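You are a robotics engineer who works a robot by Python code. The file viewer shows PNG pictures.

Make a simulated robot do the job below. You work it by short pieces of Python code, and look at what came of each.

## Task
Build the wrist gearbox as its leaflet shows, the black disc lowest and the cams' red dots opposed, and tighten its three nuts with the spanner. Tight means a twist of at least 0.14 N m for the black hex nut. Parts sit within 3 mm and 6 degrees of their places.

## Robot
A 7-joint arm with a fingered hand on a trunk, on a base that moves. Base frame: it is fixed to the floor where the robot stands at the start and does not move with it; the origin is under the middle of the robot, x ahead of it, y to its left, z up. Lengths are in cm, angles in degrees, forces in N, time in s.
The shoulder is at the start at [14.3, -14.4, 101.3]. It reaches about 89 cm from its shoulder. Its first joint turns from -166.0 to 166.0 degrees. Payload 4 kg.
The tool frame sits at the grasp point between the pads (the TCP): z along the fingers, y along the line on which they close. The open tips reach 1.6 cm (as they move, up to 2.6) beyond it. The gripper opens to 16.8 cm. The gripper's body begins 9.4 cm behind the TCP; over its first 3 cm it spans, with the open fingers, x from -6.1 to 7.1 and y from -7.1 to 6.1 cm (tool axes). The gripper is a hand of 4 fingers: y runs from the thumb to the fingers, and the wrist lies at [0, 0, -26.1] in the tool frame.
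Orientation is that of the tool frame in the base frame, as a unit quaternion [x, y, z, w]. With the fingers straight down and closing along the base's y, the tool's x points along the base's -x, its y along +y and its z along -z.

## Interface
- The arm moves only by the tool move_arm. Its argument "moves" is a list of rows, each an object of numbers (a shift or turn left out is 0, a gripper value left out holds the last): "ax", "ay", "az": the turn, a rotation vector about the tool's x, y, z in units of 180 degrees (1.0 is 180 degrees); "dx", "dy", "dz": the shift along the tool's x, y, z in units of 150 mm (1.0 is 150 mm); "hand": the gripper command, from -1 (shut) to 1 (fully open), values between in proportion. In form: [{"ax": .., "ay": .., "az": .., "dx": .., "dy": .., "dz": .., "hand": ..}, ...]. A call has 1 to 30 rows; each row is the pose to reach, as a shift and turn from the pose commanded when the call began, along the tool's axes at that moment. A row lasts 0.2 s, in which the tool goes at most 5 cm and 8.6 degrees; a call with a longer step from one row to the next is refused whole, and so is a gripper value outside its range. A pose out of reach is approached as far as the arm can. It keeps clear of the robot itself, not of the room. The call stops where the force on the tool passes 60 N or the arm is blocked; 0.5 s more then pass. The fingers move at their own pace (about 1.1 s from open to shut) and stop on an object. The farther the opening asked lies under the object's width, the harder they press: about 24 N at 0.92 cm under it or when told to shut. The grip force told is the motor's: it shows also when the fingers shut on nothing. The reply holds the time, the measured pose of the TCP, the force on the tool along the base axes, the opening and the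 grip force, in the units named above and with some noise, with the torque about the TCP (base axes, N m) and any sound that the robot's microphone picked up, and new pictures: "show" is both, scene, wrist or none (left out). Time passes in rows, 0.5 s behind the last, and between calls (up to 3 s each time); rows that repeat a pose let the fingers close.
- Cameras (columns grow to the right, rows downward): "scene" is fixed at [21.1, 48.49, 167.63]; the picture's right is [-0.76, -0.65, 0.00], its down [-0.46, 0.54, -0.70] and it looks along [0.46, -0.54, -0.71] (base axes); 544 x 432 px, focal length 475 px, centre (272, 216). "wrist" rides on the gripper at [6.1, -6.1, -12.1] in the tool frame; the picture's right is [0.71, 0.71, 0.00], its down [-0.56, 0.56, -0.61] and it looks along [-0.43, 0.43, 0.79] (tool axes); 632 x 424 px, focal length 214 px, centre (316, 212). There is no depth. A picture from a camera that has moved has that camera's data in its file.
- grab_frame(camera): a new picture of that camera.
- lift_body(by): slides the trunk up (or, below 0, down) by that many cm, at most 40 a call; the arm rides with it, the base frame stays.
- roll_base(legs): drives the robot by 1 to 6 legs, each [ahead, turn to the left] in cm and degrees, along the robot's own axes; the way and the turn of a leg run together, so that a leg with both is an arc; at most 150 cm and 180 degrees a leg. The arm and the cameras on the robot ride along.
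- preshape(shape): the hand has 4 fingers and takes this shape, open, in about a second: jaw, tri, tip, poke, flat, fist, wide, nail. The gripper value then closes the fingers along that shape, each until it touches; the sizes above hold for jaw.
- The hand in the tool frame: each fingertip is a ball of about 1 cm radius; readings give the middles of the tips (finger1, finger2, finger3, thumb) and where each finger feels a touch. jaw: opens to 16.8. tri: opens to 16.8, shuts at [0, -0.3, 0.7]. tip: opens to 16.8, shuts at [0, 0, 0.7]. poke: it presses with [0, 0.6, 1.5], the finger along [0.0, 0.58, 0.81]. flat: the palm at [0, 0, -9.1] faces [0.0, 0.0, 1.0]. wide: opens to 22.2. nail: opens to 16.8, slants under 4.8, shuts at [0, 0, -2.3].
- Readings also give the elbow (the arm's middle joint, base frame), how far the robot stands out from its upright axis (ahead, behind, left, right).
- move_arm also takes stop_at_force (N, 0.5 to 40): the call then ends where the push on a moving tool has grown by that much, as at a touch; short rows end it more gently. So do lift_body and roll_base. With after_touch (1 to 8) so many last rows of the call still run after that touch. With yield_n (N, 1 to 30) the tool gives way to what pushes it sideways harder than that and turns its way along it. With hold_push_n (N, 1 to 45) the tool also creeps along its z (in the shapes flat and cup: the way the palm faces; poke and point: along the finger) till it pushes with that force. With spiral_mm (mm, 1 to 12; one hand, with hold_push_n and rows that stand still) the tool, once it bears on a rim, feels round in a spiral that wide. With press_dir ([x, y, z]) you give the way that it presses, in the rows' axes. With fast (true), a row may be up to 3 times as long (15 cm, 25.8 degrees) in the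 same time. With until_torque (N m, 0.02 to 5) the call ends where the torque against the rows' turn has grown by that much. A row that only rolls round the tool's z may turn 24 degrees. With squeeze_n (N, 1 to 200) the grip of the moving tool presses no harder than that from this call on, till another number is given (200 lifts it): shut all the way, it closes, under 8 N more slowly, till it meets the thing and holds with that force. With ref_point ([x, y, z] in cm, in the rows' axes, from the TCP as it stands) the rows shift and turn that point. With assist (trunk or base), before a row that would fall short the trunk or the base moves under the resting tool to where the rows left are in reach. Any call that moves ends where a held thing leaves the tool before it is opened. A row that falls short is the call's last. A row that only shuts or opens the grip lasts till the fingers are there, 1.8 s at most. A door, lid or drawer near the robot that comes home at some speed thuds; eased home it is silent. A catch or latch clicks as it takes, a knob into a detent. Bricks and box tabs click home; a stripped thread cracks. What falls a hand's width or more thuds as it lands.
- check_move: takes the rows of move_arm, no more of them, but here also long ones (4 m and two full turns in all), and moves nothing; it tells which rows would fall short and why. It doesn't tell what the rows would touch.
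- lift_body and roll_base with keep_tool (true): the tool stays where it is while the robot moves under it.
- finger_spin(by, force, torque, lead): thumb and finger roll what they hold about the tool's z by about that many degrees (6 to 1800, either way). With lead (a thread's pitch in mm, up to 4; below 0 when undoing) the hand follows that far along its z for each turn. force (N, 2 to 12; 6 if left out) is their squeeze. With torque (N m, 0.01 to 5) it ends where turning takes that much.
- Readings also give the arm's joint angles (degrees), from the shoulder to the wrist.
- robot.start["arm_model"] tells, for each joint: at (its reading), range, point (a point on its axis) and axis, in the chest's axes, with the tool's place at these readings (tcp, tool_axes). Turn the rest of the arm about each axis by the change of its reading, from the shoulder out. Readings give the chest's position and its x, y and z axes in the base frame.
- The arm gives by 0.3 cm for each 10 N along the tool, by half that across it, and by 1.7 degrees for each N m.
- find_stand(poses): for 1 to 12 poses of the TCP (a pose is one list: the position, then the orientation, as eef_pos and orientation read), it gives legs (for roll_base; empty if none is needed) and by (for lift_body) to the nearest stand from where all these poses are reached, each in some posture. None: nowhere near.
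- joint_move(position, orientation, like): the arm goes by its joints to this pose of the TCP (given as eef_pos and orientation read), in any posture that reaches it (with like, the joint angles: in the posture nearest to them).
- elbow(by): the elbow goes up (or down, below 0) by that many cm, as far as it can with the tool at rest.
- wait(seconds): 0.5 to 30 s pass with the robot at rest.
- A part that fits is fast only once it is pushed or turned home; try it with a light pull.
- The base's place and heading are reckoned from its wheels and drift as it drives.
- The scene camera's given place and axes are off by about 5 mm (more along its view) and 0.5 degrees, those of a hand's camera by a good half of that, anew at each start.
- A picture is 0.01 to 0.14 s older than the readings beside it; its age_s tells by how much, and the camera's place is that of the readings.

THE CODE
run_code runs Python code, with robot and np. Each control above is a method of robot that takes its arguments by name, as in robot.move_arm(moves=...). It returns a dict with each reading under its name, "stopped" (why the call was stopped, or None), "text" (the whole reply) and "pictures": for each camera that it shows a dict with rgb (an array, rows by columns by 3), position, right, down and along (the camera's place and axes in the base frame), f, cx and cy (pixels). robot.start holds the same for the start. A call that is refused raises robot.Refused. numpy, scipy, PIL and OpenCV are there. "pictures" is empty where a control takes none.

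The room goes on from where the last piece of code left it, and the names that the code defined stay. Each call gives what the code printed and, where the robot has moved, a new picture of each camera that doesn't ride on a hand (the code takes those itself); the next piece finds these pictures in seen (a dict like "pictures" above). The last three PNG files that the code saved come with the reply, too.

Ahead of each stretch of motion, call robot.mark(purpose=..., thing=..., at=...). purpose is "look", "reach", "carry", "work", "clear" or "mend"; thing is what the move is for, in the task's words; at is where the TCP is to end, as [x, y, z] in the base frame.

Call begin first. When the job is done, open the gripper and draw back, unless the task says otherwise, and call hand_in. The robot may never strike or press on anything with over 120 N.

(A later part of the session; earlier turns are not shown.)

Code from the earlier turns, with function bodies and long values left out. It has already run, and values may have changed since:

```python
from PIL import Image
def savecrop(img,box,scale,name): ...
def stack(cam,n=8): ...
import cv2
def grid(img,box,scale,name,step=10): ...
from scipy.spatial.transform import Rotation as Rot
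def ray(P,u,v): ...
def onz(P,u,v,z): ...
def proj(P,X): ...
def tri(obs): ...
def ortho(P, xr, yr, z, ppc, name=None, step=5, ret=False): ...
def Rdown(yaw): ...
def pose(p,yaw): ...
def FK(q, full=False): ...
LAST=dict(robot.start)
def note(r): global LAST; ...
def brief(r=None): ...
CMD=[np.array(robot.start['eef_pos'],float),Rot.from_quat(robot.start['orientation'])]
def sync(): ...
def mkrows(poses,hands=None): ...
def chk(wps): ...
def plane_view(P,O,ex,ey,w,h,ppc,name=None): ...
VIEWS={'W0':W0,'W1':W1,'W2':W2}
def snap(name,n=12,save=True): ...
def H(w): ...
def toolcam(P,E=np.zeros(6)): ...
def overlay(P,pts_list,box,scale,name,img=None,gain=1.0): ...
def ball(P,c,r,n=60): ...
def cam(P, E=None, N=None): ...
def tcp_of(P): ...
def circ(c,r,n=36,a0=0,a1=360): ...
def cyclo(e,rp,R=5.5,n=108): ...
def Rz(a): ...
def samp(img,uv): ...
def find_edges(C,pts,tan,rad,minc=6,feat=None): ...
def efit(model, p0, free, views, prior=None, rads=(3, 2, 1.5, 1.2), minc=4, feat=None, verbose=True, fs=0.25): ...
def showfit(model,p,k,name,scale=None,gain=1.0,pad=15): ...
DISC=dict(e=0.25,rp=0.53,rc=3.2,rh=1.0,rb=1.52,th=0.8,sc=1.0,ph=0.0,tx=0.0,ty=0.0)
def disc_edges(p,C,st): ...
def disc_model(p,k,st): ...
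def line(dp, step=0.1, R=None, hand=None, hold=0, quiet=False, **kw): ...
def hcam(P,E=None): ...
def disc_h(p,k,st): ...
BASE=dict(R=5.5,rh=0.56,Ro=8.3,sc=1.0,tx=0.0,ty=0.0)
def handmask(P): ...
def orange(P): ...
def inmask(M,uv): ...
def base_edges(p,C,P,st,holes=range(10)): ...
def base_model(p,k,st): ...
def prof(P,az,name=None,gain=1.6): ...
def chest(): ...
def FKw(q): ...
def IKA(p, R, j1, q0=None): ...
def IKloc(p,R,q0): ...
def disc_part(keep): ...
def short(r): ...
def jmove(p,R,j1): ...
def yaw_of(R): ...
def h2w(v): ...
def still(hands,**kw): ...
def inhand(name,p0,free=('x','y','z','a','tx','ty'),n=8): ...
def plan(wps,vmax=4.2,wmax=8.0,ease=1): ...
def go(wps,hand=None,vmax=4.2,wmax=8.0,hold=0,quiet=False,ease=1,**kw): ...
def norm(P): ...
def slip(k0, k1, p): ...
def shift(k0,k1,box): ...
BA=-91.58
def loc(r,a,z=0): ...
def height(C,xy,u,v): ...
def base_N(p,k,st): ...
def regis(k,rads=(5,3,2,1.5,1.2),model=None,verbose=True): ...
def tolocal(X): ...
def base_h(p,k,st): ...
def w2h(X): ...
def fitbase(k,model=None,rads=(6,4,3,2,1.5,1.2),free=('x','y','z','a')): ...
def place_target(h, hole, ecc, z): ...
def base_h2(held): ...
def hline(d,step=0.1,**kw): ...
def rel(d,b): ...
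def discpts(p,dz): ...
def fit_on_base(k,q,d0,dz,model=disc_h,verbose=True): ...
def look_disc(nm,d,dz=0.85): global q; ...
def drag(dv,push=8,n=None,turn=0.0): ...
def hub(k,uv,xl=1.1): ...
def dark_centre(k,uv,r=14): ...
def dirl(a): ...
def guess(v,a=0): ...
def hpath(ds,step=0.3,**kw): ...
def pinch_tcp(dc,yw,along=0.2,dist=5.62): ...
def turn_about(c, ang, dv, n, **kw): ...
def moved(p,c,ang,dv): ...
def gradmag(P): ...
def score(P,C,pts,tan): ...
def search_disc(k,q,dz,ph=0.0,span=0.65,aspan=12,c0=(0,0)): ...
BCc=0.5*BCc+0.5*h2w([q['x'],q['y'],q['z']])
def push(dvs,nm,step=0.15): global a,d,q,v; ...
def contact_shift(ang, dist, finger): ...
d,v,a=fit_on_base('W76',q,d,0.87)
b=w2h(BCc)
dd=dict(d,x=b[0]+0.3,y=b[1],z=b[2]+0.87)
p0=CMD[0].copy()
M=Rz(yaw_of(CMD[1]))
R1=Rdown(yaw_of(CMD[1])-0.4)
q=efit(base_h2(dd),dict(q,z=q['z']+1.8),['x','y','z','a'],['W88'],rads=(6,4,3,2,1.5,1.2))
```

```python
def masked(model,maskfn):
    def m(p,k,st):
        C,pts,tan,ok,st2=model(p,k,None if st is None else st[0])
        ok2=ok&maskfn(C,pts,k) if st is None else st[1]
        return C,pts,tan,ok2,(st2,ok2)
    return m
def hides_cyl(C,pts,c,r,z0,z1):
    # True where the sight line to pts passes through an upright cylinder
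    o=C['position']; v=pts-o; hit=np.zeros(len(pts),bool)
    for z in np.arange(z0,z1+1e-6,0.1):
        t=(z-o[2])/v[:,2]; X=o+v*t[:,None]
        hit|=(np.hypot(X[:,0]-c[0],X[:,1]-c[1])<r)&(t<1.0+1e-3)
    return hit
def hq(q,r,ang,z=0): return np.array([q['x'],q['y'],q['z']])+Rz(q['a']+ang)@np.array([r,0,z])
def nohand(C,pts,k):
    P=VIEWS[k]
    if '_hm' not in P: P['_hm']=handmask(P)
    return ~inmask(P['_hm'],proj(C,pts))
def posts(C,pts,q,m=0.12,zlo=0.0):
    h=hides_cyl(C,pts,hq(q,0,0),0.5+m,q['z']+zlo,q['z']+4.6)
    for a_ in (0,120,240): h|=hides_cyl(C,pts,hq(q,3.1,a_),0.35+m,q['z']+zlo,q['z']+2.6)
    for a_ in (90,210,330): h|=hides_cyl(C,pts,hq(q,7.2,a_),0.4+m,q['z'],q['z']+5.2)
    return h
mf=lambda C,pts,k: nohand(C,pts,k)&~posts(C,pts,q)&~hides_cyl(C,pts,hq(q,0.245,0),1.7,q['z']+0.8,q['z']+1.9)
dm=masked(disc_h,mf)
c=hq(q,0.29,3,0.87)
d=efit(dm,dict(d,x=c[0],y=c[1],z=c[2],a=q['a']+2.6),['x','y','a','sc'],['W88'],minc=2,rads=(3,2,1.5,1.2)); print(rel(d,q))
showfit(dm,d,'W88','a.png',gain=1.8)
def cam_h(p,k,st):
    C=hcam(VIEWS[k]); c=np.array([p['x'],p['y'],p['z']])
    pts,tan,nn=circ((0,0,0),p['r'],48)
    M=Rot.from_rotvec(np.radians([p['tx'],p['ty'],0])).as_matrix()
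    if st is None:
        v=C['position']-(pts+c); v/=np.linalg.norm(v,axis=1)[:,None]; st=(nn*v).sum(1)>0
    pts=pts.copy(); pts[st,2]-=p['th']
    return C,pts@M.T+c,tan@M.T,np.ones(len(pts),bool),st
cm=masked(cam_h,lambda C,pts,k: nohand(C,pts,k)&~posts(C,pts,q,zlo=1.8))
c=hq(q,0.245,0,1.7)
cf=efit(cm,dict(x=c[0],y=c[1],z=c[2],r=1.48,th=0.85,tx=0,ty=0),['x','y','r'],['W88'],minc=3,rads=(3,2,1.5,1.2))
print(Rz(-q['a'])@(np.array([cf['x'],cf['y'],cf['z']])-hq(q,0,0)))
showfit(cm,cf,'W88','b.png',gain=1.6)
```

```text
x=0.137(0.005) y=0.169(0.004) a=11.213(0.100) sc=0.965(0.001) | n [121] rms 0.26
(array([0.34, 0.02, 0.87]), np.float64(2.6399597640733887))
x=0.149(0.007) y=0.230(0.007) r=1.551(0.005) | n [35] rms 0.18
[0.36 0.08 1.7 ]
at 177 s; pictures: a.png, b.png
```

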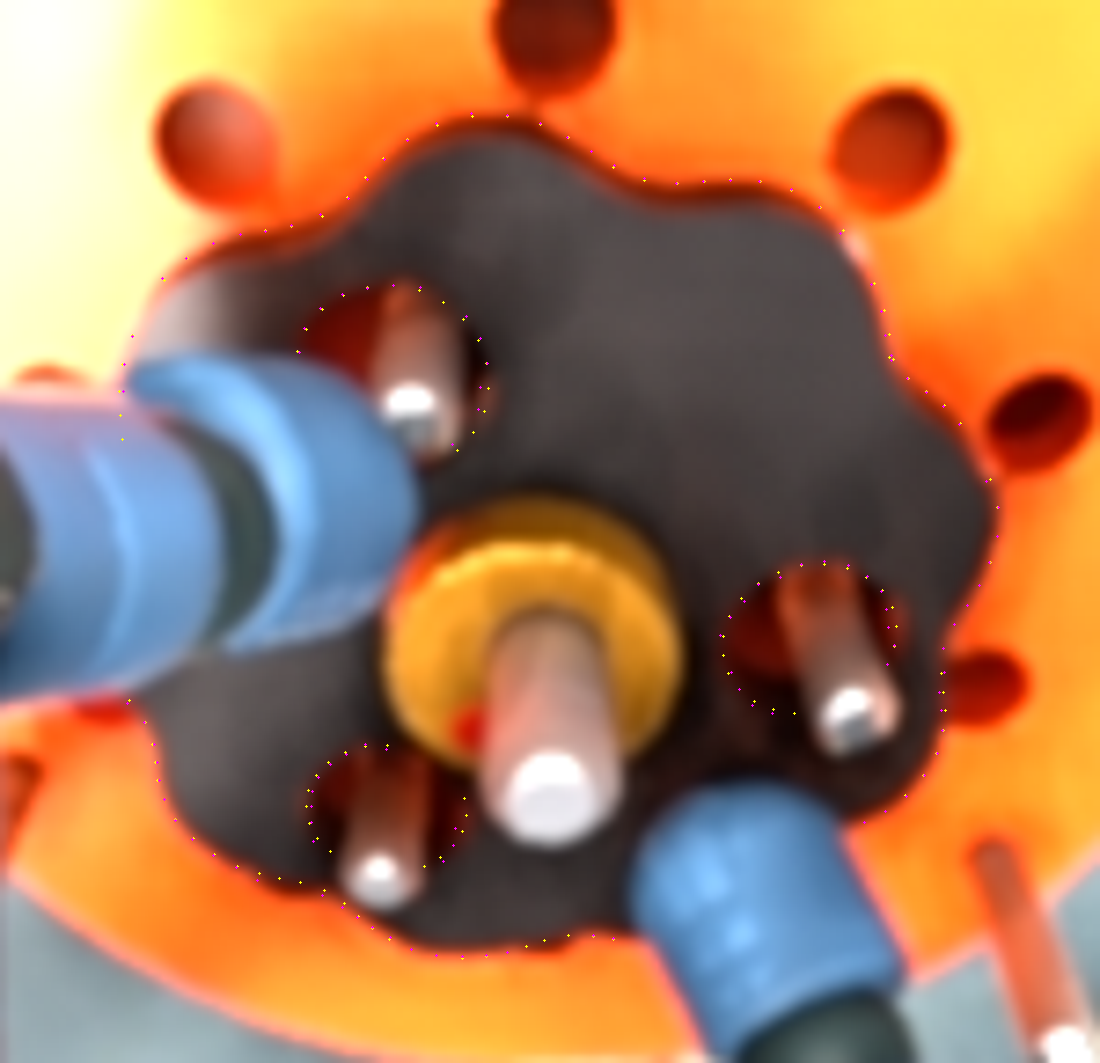

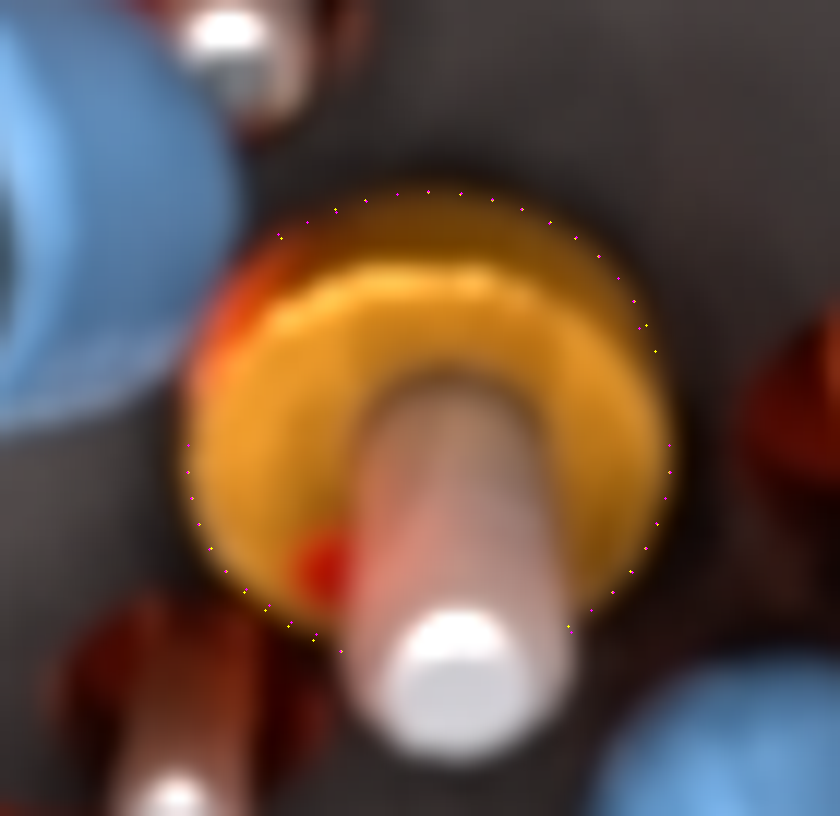

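```python
Q={}
def getq(k,q0,hide=5.2):
    held=dict(x=q0['x'],y=q0['y'],z=q0['z']+0.9)
    Q[k]=efit(base_h2(held),dict(q0),['x','y','z','a'],[k],rads=(6,4,3,2,1.5,1.2)); return Q[k]
def q_guess(k):
    p,R=VIEWS[k]['cmd']; yw=yaw_of(R); b=Rz(-yw)@(BCc-p); return dict(BASE,x=b[0],y=b[1],z=b[2],a=BA-yw)
for k in ['W75','W76','W86','W87','W88']: getq(k,q_guess(k))
def lcam(k):
    # camera in the housing's own frame
    C=hcam(VIEWS[k]); q_=Q[k]; M=Rz(-q_['a'])
    return dict(C,position=M@(C['position']-np.array([q_['x'],q_['y'],q_['z']])),right=M@C['right'],down=M@C['down'],along=M@C['along'])
Q0=dict(x=0,y=0,z=0,a=0)
def disc_l(p,k,st):
    C=lcam(k); p=dict(p); p['th']=p['z']-p.get('z0',0.0)-p.get('ch',0.05); return (C,)+disc_edges(p,C,st)
def mf2(C,pts,k):
    ok=nohand(C,pts,k)&~posts(C,pts,Q0)
    zc={'W86':(5.4,6.4),'W87':(3.6,4.6),'W88':(0.8,1.9)}.get(k)
    if zc: ok&=~hides_cyl(C,pts,(0.245,0),1.7,*zc)
    return ok
dl=masked(disc_l,mf2)
D=efit(dl,dict(DISC,x=0.3,y=0.02,z=0.87,a=2.6,sc=0.967),['x','y','a','sc','z','ch'][:5],['W75','W76','W86','W87','W88'],minc=2,rads=(3,2,1.5,1.2))
D=efit(dl,dict(D,ch=0.05),['x','y','a','sc','z','ch','rh','rb','rc','e'],['W75','W76','W86','W87','W88'],minc=2,rads=(1.5,1.2))
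for k in ['W75','W76','W86','W87','W88']: efit(dl,D,['x','y','a'],[k],minc=2,rads=(1.5,1.2))
showfit(dl,D,'W86','a.png',gain=1.8)
```

```text
x=-3.060(0.008) y=4.495(0.005) z=-1.763(0.013) a=-61.645(0.080) | n [94] rms 0.26
x=-3.183(0.005) y=4.066(0.007) z=-8.319(0.013) a=-61.803(0.067) | n [127] rms 0.26
x=-0.087(0.004) y=-0.078(0.004) z=-7.241(0.010) a=8.069(0.055) | n [152] rms 0.24
x=-0.159(0.003) y=0.101(0.004) z=-5.485(0.009) a=8.591(0.055) | n [145] rms 0.23
x=-0.193(0.003) y=0.097(0.004) z=-3.648(0.007) a=8.548(0.059) | n [142] rms 0.24
x=0.318(0.002) y=0.006(0.002) a=2.573(0.048) sc=0.960(0.000) z=0.955(0.005) | n [130, 173, 131, 128, 120] rms 0.28
x=0.317(0.002) y=0.007(0.002) a=2.510(0.045) sc=0.957(0.001) z=0.968(0.005) ch=-0.006(0.015) rh=0.997(0.003) rb=1.574(0.005) rc=3.231(0.004) e=0.247(0.003) | n [135, 172, 130, 129, 123] rms 0.27
x=0.343(0.004) y=0.032(0.004) a=2.179(0.096) | n [133] rms 0.27
x=0.309(0.005) y=0.004(0.004) a=2.552(0.103) | n [170] rms 0.26
x=0.318(0.004) y=-0.000(0.004) a=2.421(0.101) | n [129] rms 0.23
x=0.316(0.004) y=0.006(0.004) a=2.654(0.102) | n [128] rms 0.24
x=0.314(0.004) y=0.001(0.004) a=2.705(0.101) | n [122] rms 0.27
at 177 s; pictures: a.png
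```

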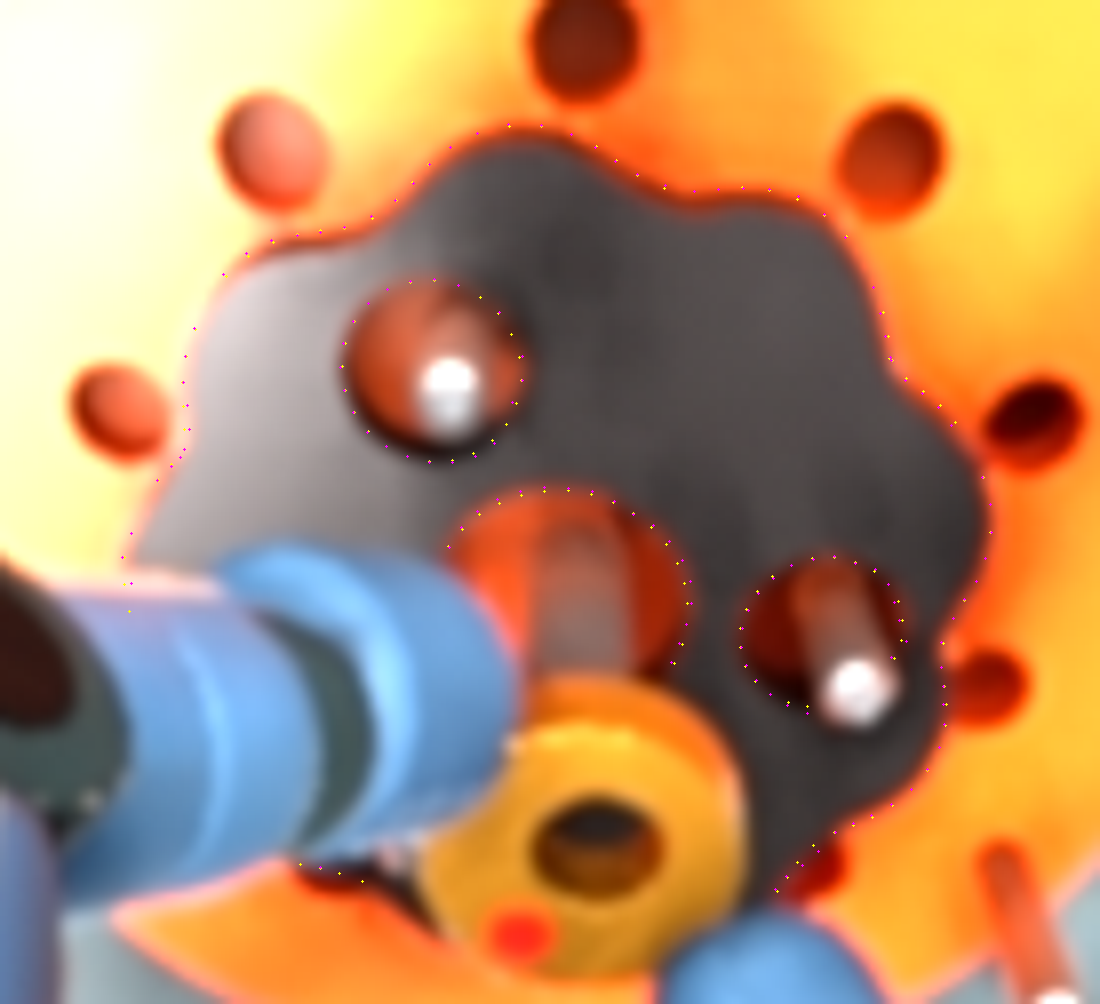

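```python
TH=0.97; DISC.update(sc=0.957,rh=0.997,rb=1.574,rc=3.231,e=0.247,th=0.97)
def l2tcp(xy,zv,a_h,q_=None):
    # TCP pose for: TCP over local xy, housing top at hand z=zv, housing at angle a_h in the hand
    q_=q_ or q
    v=np.array([q_['x'],q_['y'],q_['z']])+Rz(q_['a'])@np.array([xy[0],xy[1],-zv])
    return h2w(v),Rdown(yaw_of(CMD[1])+q_['a']-a_h)
q=Q['W88']
T,R1=l2tcp((0.42,0.21),-1.9,27.5); print(T,yaw_of(R1),CMD[0])
robot.mark(purpose='reach',thing='black disc',at=list(map(float,T)))
p0=CMD[0].copy(); R0=CMD[1]; Rm=lambda f: R0*Rot.from_rotvec((R0.inv()*R1).as_rotvec()*f)
up=np.array([T[0],T[1],p0[2]+1.1])
poses=[(p0+[0,0,1.1],R0),(up,Rm(0.35)),(up,Rm(0.7)),(up,R1),(up,R1),(up,R1)]
r=note(robot.move_arm(moves=mkrows(poses,[H(4),H(4),H(7),H(11),H(11),H(11)]),squeeze_n=200)); CMD[0],CMD[1]=poses[-1]; brief(r)
r=line(T-CMD[0],step=0.5,hand=H(11),stop_at_force=4); print(r['fingertips'])
P=snap('W89',n=16); q=getq('W89',q_guess('W89'))
def mf3(C,pts,k): return nohand(C,pts,k)&~posts(C,pts,Q0)&~hides_cyl(C,pts,(0.245,0),1.7,0.8,1.9)
dl=masked(disc_l,mf3)
D=efit(dl,D,['x','y','a'],['W89'],minc=2,rads=(3,2,1.5,1.2))
```

```text
[ 70.07 -23.33  91.75] -119.23246594670815 [ 69.75 -23.08  93.5 ]
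t 178.8 pos [70.2, -23.34, 94.7] yaw -119.1 tilt 0.4 F [-0.1, -0.6, -0.5] T [-0.02, -0.01, 0.0] w 11.07 ff 0.1 stop None q [84.7, -72.9, 8.2, 116.1, 0.6, 55.8, 17.0]
    mean force: [0.08, -0.35, 0.08]
    joints allow a turn about the tool's z of: [160.0, -190.0]
    stops so far: 1, the hardest at 87 N
t 180.4 pos [70.27, -23.26, 91.88] yaw -119.1 tilt 0.4 F [-0.2, -0.3, -0.8] T [-0.02, 0.02, 0.0] w 11.09 ff 0.2 stop None q [84.6, -72.7, 11.2, 118.5, 0.5, 50.3, 17.0]
    joints allow a turn about the tool's z of: [160.0, -190.0]
    stops so far: 1, the hardest at 87 N
[[12.43, 0.0, -1.17], [0.01, 6.45, 0.66], [-12.41, -0.01, -1.28], [0.07, -6.51, 0.68]]
W89 cam in tool [  6.    -6.18 -11.92] by cmd [  6.23  -6.07 -12.  ] tips [[12.43, 0.0, -1.17], [0.01, 6.45, 0.66], [-12.41, -0.01, -1.28], [0.07, -6.51, 0.68]]
x=-0.252(0.003) y=-0.361(0.003) z=-1.961(0.007) a=27.454(0.059) | n [146] rms 0.27
x=0.327(0.004) y=-0.004(0.004) a=2.766(0.089) | n [142] rms 0.28
at 180 s; pictures: scene, wrist.png
```

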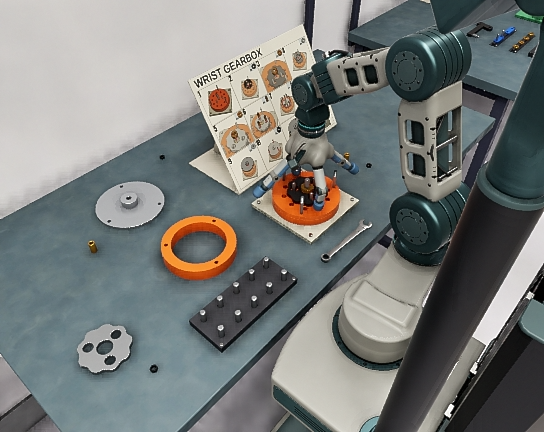

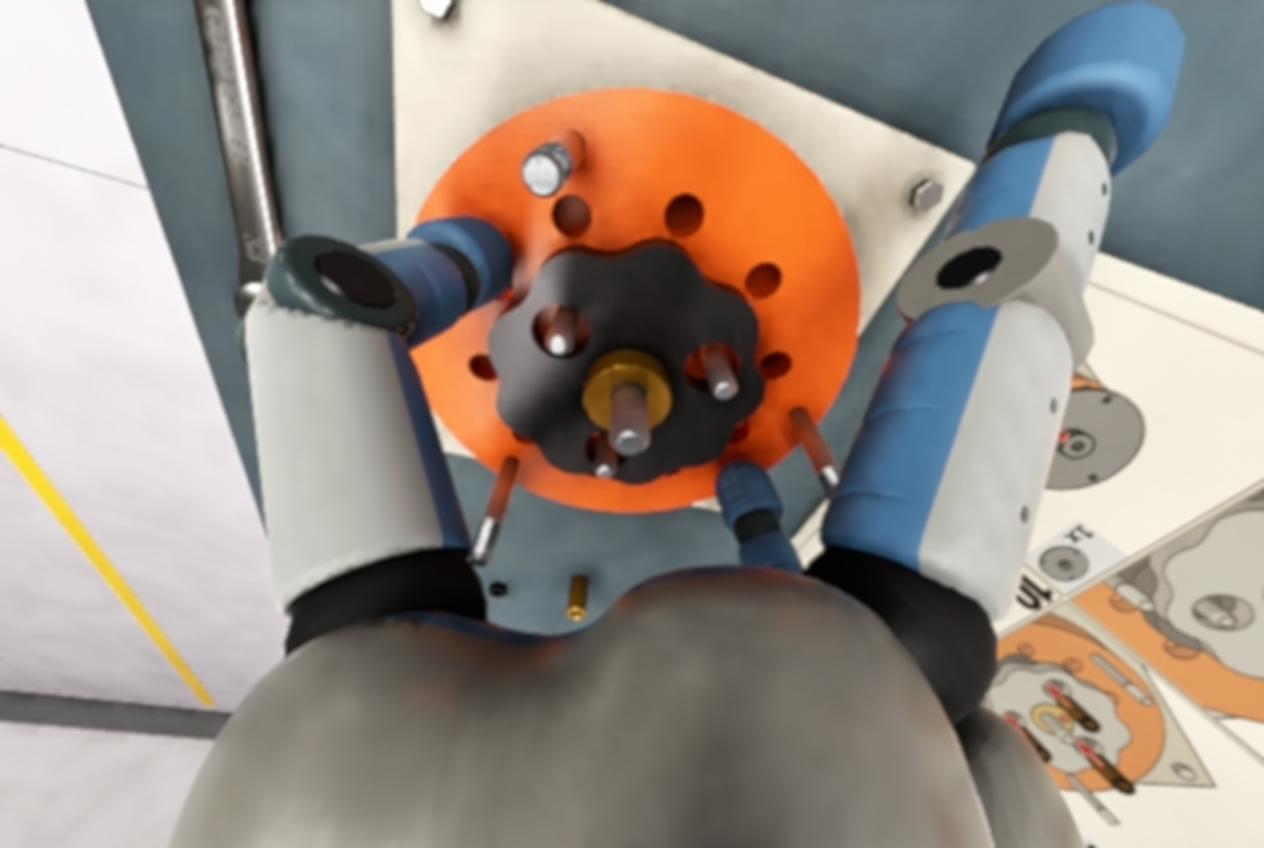

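```python
robot.mark(purpose='work',thing='black disc',at=list(map(float,CMD[0])))
r=line([0,0,-0.13],step=0.2,hand=H(8.6),hold=5,squeeze_n=3); print(r['fingertips'])
def look(nm):
    global q,D
    snap(nm,n=16); q=getq(nm,q_guess(nm)); D=efit(dl,D,['x','y','a'],[nm],minc=2,rads=(3,2,1.5,1.2))
look('W90')
```

```text
t 182.1 pos [70.23, -23.29, 91.73] yaw -119.1 tilt 0.4 F [-0.2, -0.1, 1.0] T [0.01, -0.01, 0.05] w 9.31 ff 2.9 stop None q [84.6, -72.7, 11.3, 118.6, 0.5, 50.2, 17.0]
    mean force: [-0.05, 0.09, 0.56]
    touch: [-, [-0.06, 4.87, 0.72], -, [-0.03, -4.83, 0.64]]
    joints allow a turn about the tool's z of: [160.0, -190.0]
    stops so far: 1, the hardest at 87 N
[[11.53, -0.01, -0.46], [-0.07, 5.51, 0.56], [-11.09, 0.04, -0.35], [0.01, -5.66, 0.76]]
W90 cam in tool [  6.08  -6.17 -12.07] by cmd [  6.26  -6.08 -12.13] tips [[11.53, -0.01, -0.46], [-0.07, 5.51, 0.56], [-11.09, 0.04, -0.35], [0.01, -5.66, 0.76]]
x=-0.249(0.003) y=-0.339(0.003) z=-1.864(0.006) a=27.435(0.060) | n [139] rms 0.25
x=0.329(0.004) y=-0.000(0.004) a=2.655(0.090) | n [130] rms 0.27
at 182 s; pictures: scene, wrist.png
```

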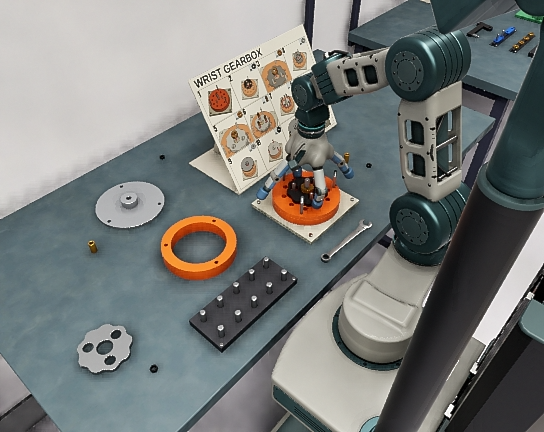

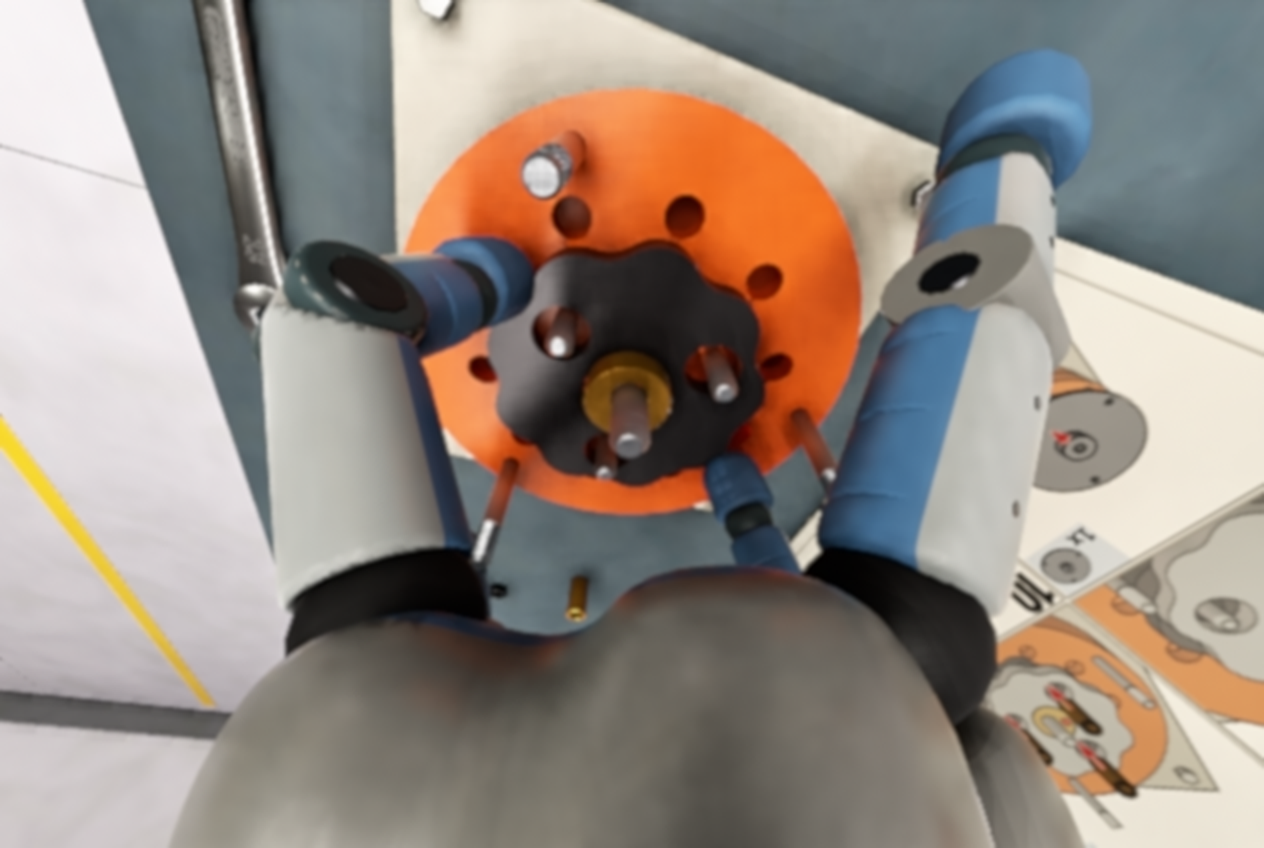

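```python
def nudge(dx,dy,da,hand,n=3,dz=0.0,**kw):
    p=CMD[0]+Rz(yaw_of(CMD[1])+q['a'])@np.array([dx,dy,dz]); R=Rot.from_euler('z',da,degrees=True)*CMD[1]
    p0,R0=CMD; rv=(R0.inv()*R).as_rotvec()
    poses=[(p0+(p-p0)*(i+1)/n,R0*Rot.from_rotvec(rv*(i+1)/n)) for i in range(n)]
    r=note(robot.move_arm(moves=mkrows(poses,[hand]*n),**kw))
    if r['stopped']: sync()
    else: CMD[0],CMD[1]=poses[-1]
    brief(r); print(r['fingertips']); return r
nudge(-0.12,0,-3.0,H(8.6),n=4)
look('W91')
```

```text
t 183.4 pos [70.21, -23.35, 91.83] yaw -121.9 tilt 0.1 F [-0.8, -2.0, 3.8] T [0.05, 0.02, 0.06] w 8.58 ff 2.3 stop None q [84.3, -72.5, 11.0, 118.7, 0.4, 50.2, 19.9]
    touch: [-, [-0.03, 4.83, 0.78], -, [0.18, -4.95, 0.81]]
    joints allow a turn about the tool's z of: [150.0, -190.0]
    stops so far: 1, the hardest at 87 N
[[11.3, -0.02, -0.42], [0.05, 5.22, 0.63], [-11.09, 0.04, -0.35], [0.0, -5.3, 0.67]]
W91 cam in tool [  6.32  -6.12 -11.97] by cmd [  6.26  -5.99 -12.16] tips [[11.3, -0.02, -0.42], [0.05, 5.22, 0.63], [-11.09, 0.04, -0.35], [0.0, -5.3, 0.67]]
x=-0.152(0.003) y=-0.361(0.003) z=-2.027(0.006) a=30.448(0.059) | n [134] rms 0.24
x=0.294(0.004) y=0.060(0.004) a=1.762(0.093) | n [124] rms 0.26
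at 183 s; pictures: scene, wrist.png
```

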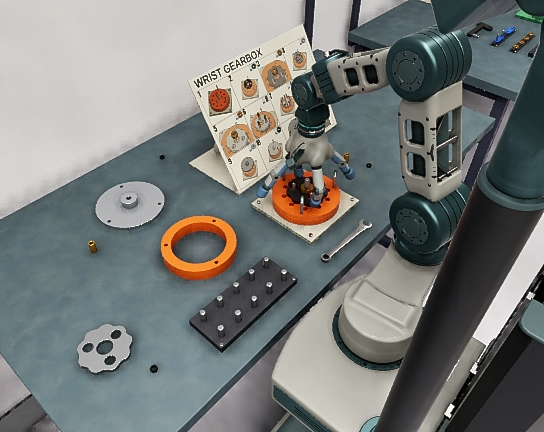

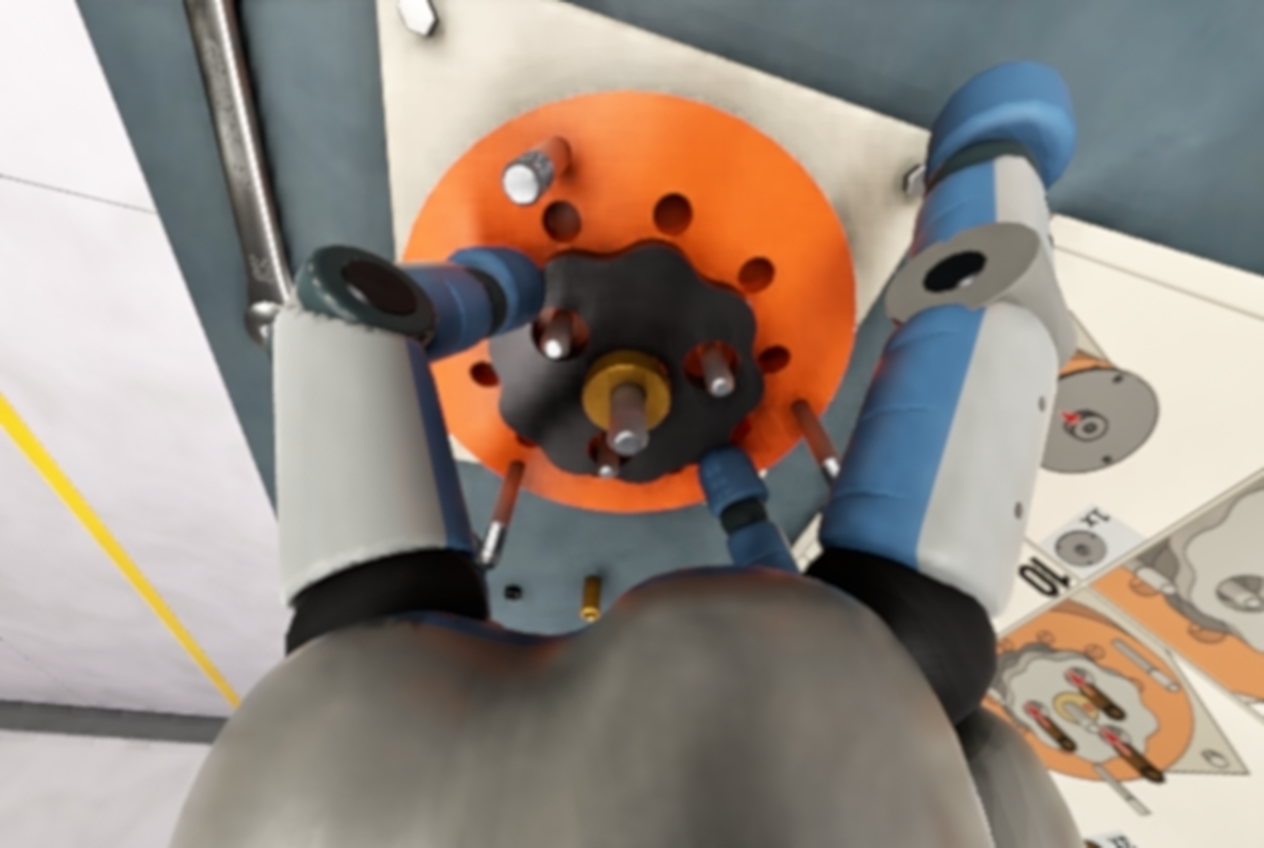

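```python
nudge(-0.1,-0.12,-2.0,H(8.6),n=3)
look('W92')
```

```text
t 184.5 pos [70.11, -23.16, 91.84] yaw -123.7 tilt 0.4 F [-1.2, -0.3, 7.2] T [-0.02, -0.04, 0.02] w 8.54 ff 2.1 stop None q [84.2, -72.6, 10.6, 119.2, 0.6, 50.2, 21.9]
    touch: [-, [-0.01, 4.95, 0.93], -, [0.14, -4.87, 0.87]]
    joints allow a turn about the tool's z of: [150.0, -190.0]
    stops so far: 1, the hardest at 87 N
[[11.67, 0.01, -0.53], [0.0, 5.12, 0.6], [-11.79, -0.01, -0.81], [0.0, -5.24, 0.75]]
W92 cam in tool [  6.31  -6.21 -12.06] by cmd [  6.35  -6.17 -12.22] tips [[11.67, 0.01, -0.53], [0.0, 5.12, 0.6], [-11.79, -0.01, -0.81], [0.0, -5.24, 0.75]]
x=-0.098(0.003) y=-0.232(0.003) z=-2.069(0.006) a=32.274(0.062) | n [131] rms 0.24
x=0.245(0.004) y=0.054(0.004) a=0.122(0.094) | n [128] rms 0.27
at 184 s; pictures: scene, wrist.png
```

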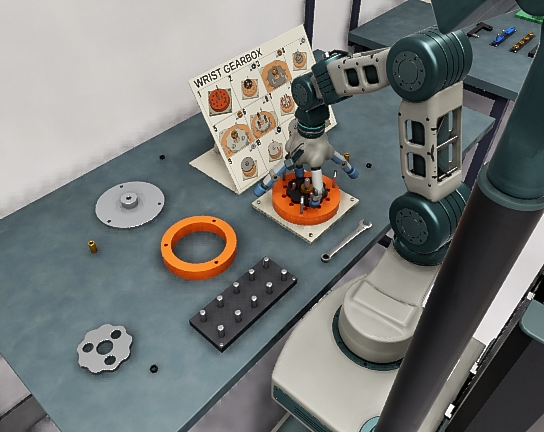

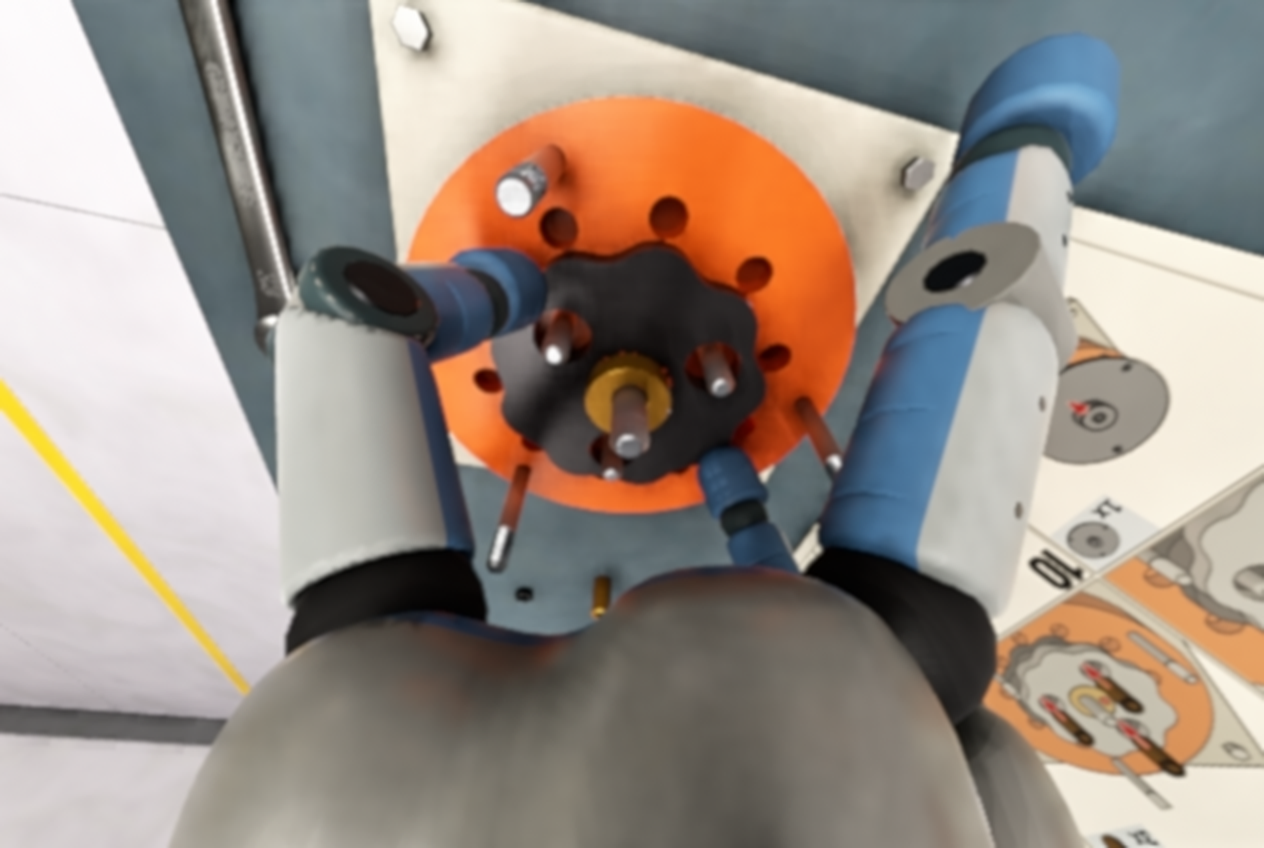

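```python
def cam_l(p,k,st):
    C=lcam(k); c=np.array([p['x'],p['y'],p['z']])
    pts,tan,nn=circ((0,0,0),p['r'],48)
    M=Rot.from_rotvec(np.radians([p['tx'],p['ty'],0])).as_matrix()
    if st is None:
        v=C['position']-(pts+c); v/=np.linalg.norm(v,axis=1)[:,None]; st=(nn*v).sum(1)>0
    pts=pts.copy(); pts[st,2]-=p['th']
    return C,pts@M.T+c,tan@M.T,np.ones(len(pts),bool),st
ims=[]
for k in ['W88','W89','W91','W92']:
    a_=ortho(lcam(k),(-2.2,2.6),(-2.4,2.4),1.9,110,None,step=1)
    a_=np.clip(a_*1.5,0,255).astype(np.uint8)
    cv2.circle(a_,(int(2.4*110),int((2.6-0.25)*110)),int(1.5*110),(0,255,0),1); cv2.circle(a_,(int(2.4*110),int((2.6)*110)),int(0.5*110),(0,255,0),1)
    ims.append(a_)
Image.fromarray(np.vstack([np.hstack(ims[:2]),np.hstack(ims[2:])])).save('a.png')
```

```text
at 184 s; pictures: a.png
```

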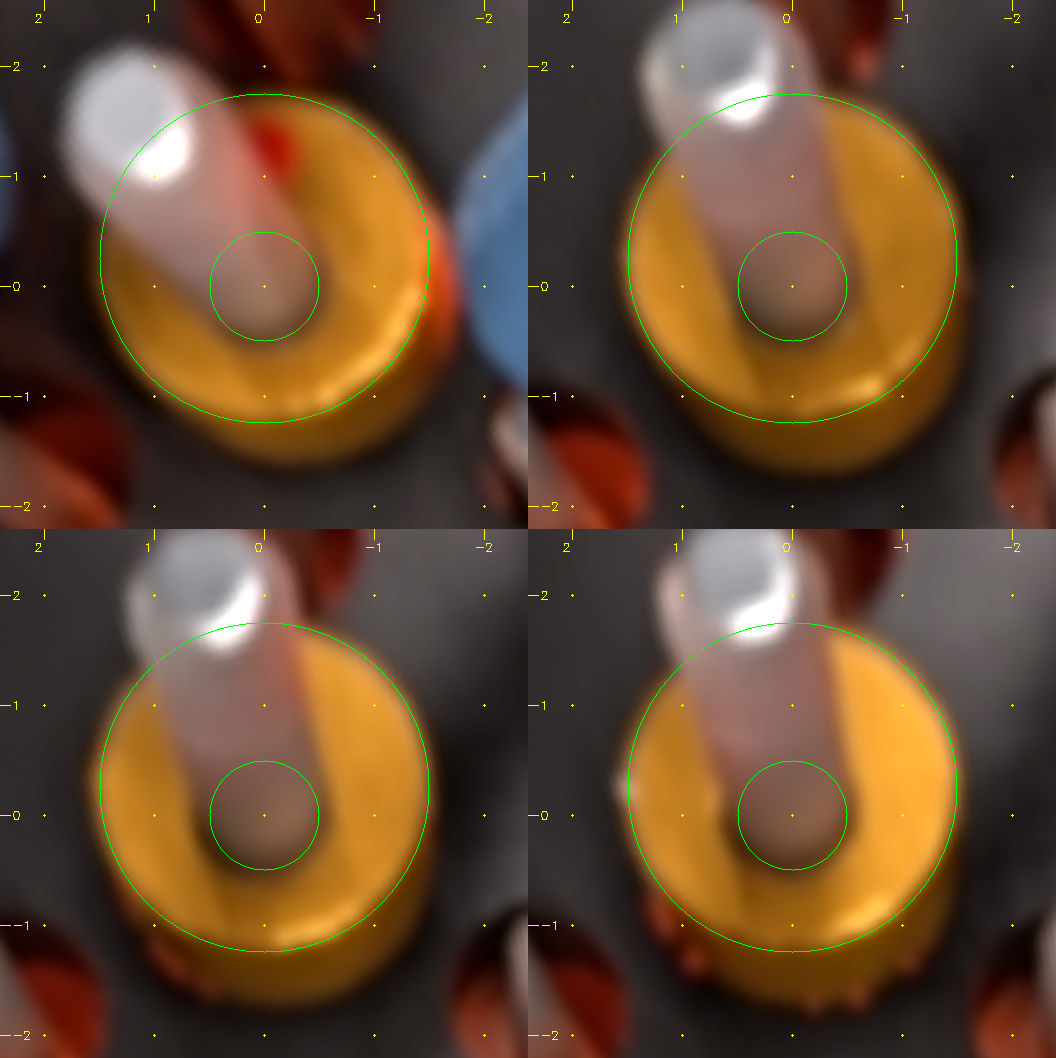

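```python
nudge(0.03,-0.12,0.0,H(8.6),n=2)
look('W93')
def showcam(k,z=1.9,c=(0.25,0),name='a.png',gain=1.5):
    a_=ortho(lcam(k),(-2.4,2.6),(-2.5,2.5),z,170,None,step=1); a_=np.clip(a_*gain,0,255).astype(np.uint8)
    cv2.circle(a_,(int((2.5-c[1])*170),int((2.6-c[0])*170)),int(1.5*170),(0,255,0),1); cv2.circle(a_,(int(2.5*170),int(2.6*170)),85,(0,255,0),1)
    Image.fromarray(a_).save(name)
showcam('W93')
```

```text
t 185.4 pos [70.04, -23.1, 91.88] yaw -123.7 tilt 0.6 F [1.2, -1.3, 7.0] T [-0.07, -0.16, 0.03] w 8.7 ff 2.9 stop None q [84.4, -72.8, 10.4, 119.6, 0.6, 49.7, 21.9]
    touch: [-, [0.06, 4.99, 0.89], -, [0.23, -4.82, 0.83]]
    joints allow a turn about the tool's z of: [150.0, -190.0]
    stops so far: 1, the hardest at 87 N
[[12.12, -0.06, -1.0], [0.03, 5.36, 0.63], [-12.11, 0.03, -0.89], [0.0, -5.24, 0.75]]
W93 cam in tool [  6.25  -6.06 -11.81] by cmd [  6.39  -6.08 -11.99] tips [[12.12, -0.06, -1.0], [0.03, 5.36, 0.63], [-12.11, 0.03, -0.89], [0.0, -5.24, 0.75]]
x=-0.136(0.003) y=-0.158(0.003) z=-2.000(0.006) a=32.294(0.063) | n [125] rms 0.23
x=0.250(0.004) y=0.064(0.004) a=0.139(0.095) | n [127] rms 0.28
at 185 s; pictures: scene, wrist.png, a.png
```

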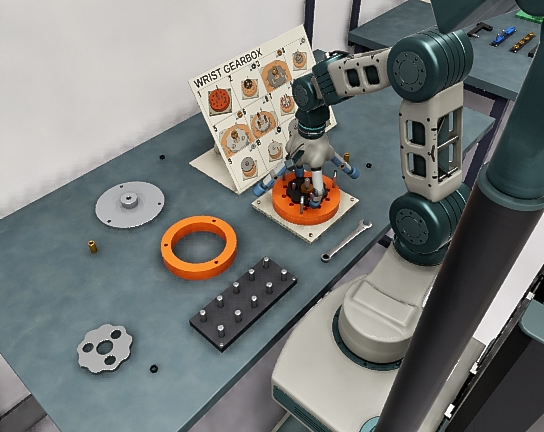

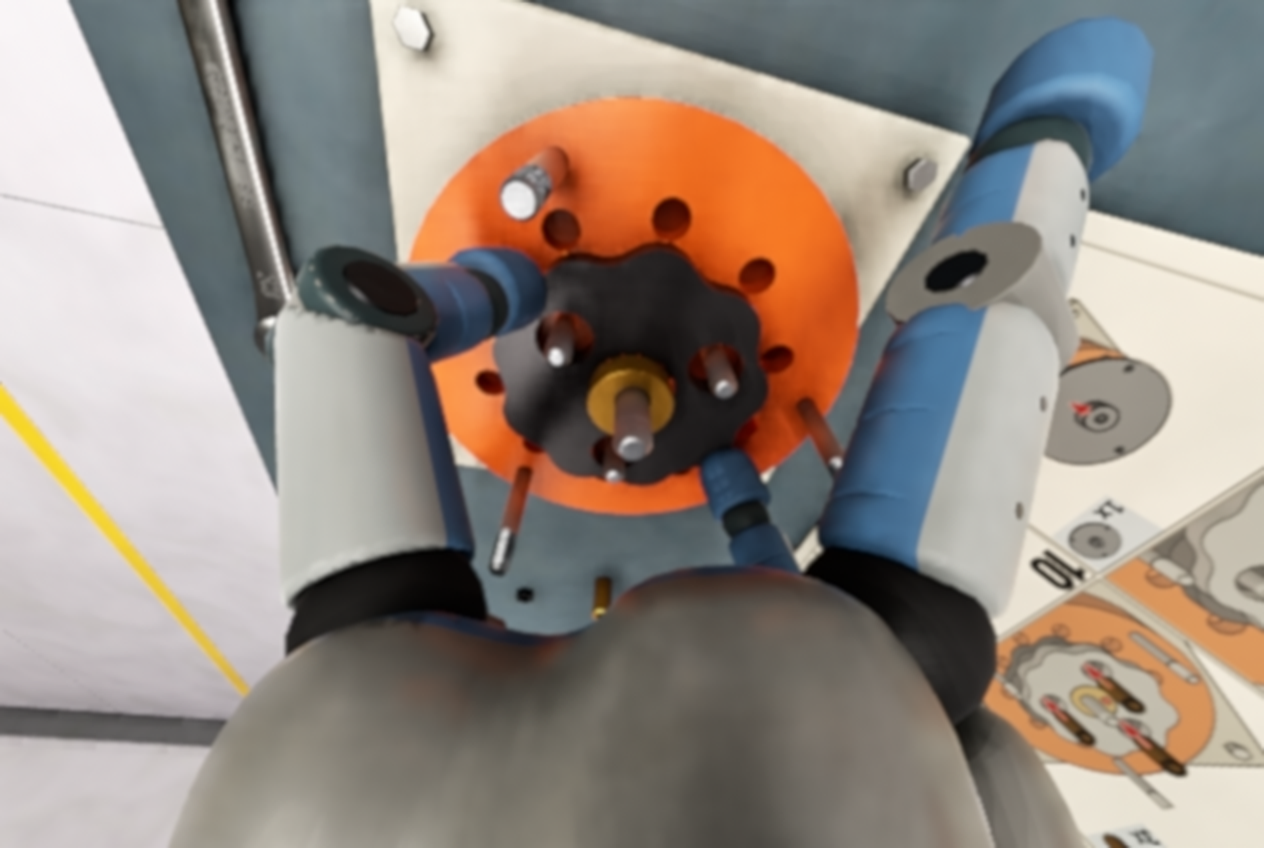

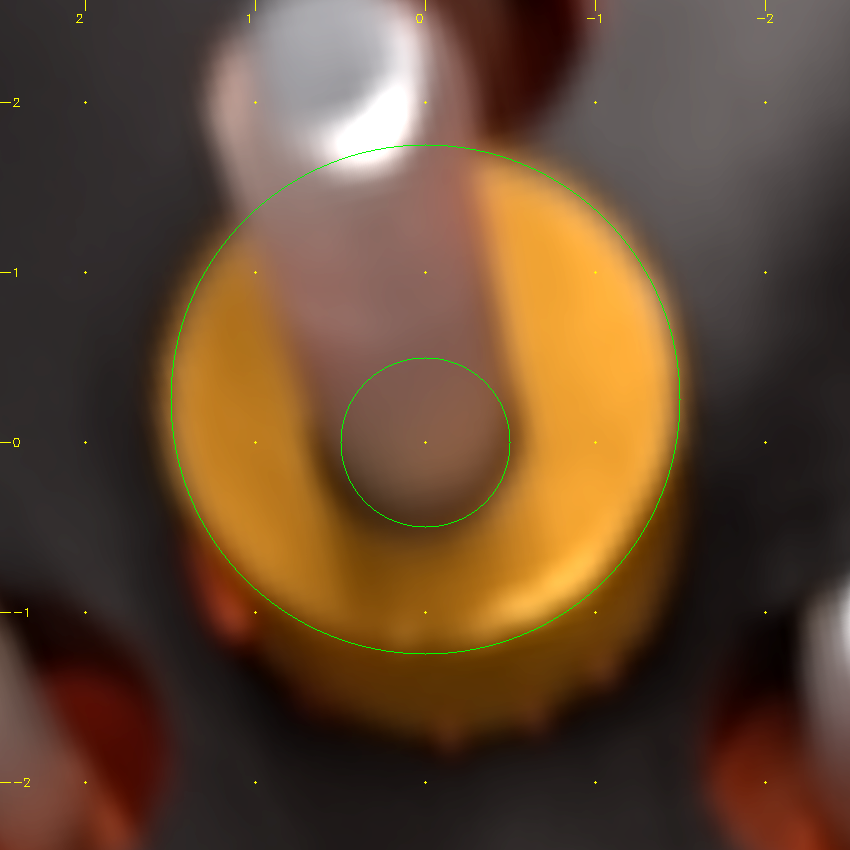

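```python
nudge(-0.03,-0.22,0.0,H(8.6),n=3,dz=0.1)
look('W94'); showcam('W94')
```

```text
t 186.5 pos [69.77, -23.07, 91.96] yaw -123.8 tilt 0.7 F [0.6, 0.0, 6.1] T [-0.16, -0.21, 0.0] w 8.45 ff 0.3 stop None q [84.6, -73.2, 9.7, 120.1, 0.7, 49.6, 22.0]
    touch: [-, [-0.04, 5.12, 0.97], -, [0.25, -4.66, 0.87]]
    joints allow a turn about the tool's z of: [150.0, -190.0]
    stops so far: 1, the hardest at 87 N
[[12.02, 0.06, -0.89], [-0.02, 5.18, 0.63], [-11.93, -0.01, -0.84], [-0.04, -5.08, 0.71]]
W94 cam in tool [  6.24  -5.96 -11.99] by cmd [  6.32  -6.04 -12.14] tips [[12.02, 0.06, -0.89], [-0.02, 5.18, 0.63], [-11.93, -0.01, -0.84], [-0.04, -5.08, 0.71]]
x=-0.206(0.003) y=0.003(0.004) z=-2.153(0.006) a=32.309(0.063) | n [127] rms 0.23
x=0.251(0.004) y=0.060(0.004) a=0.093(0.094) | n [126] rms 0.29
at 186 s; pictures: scene, wrist.png, a.png
```

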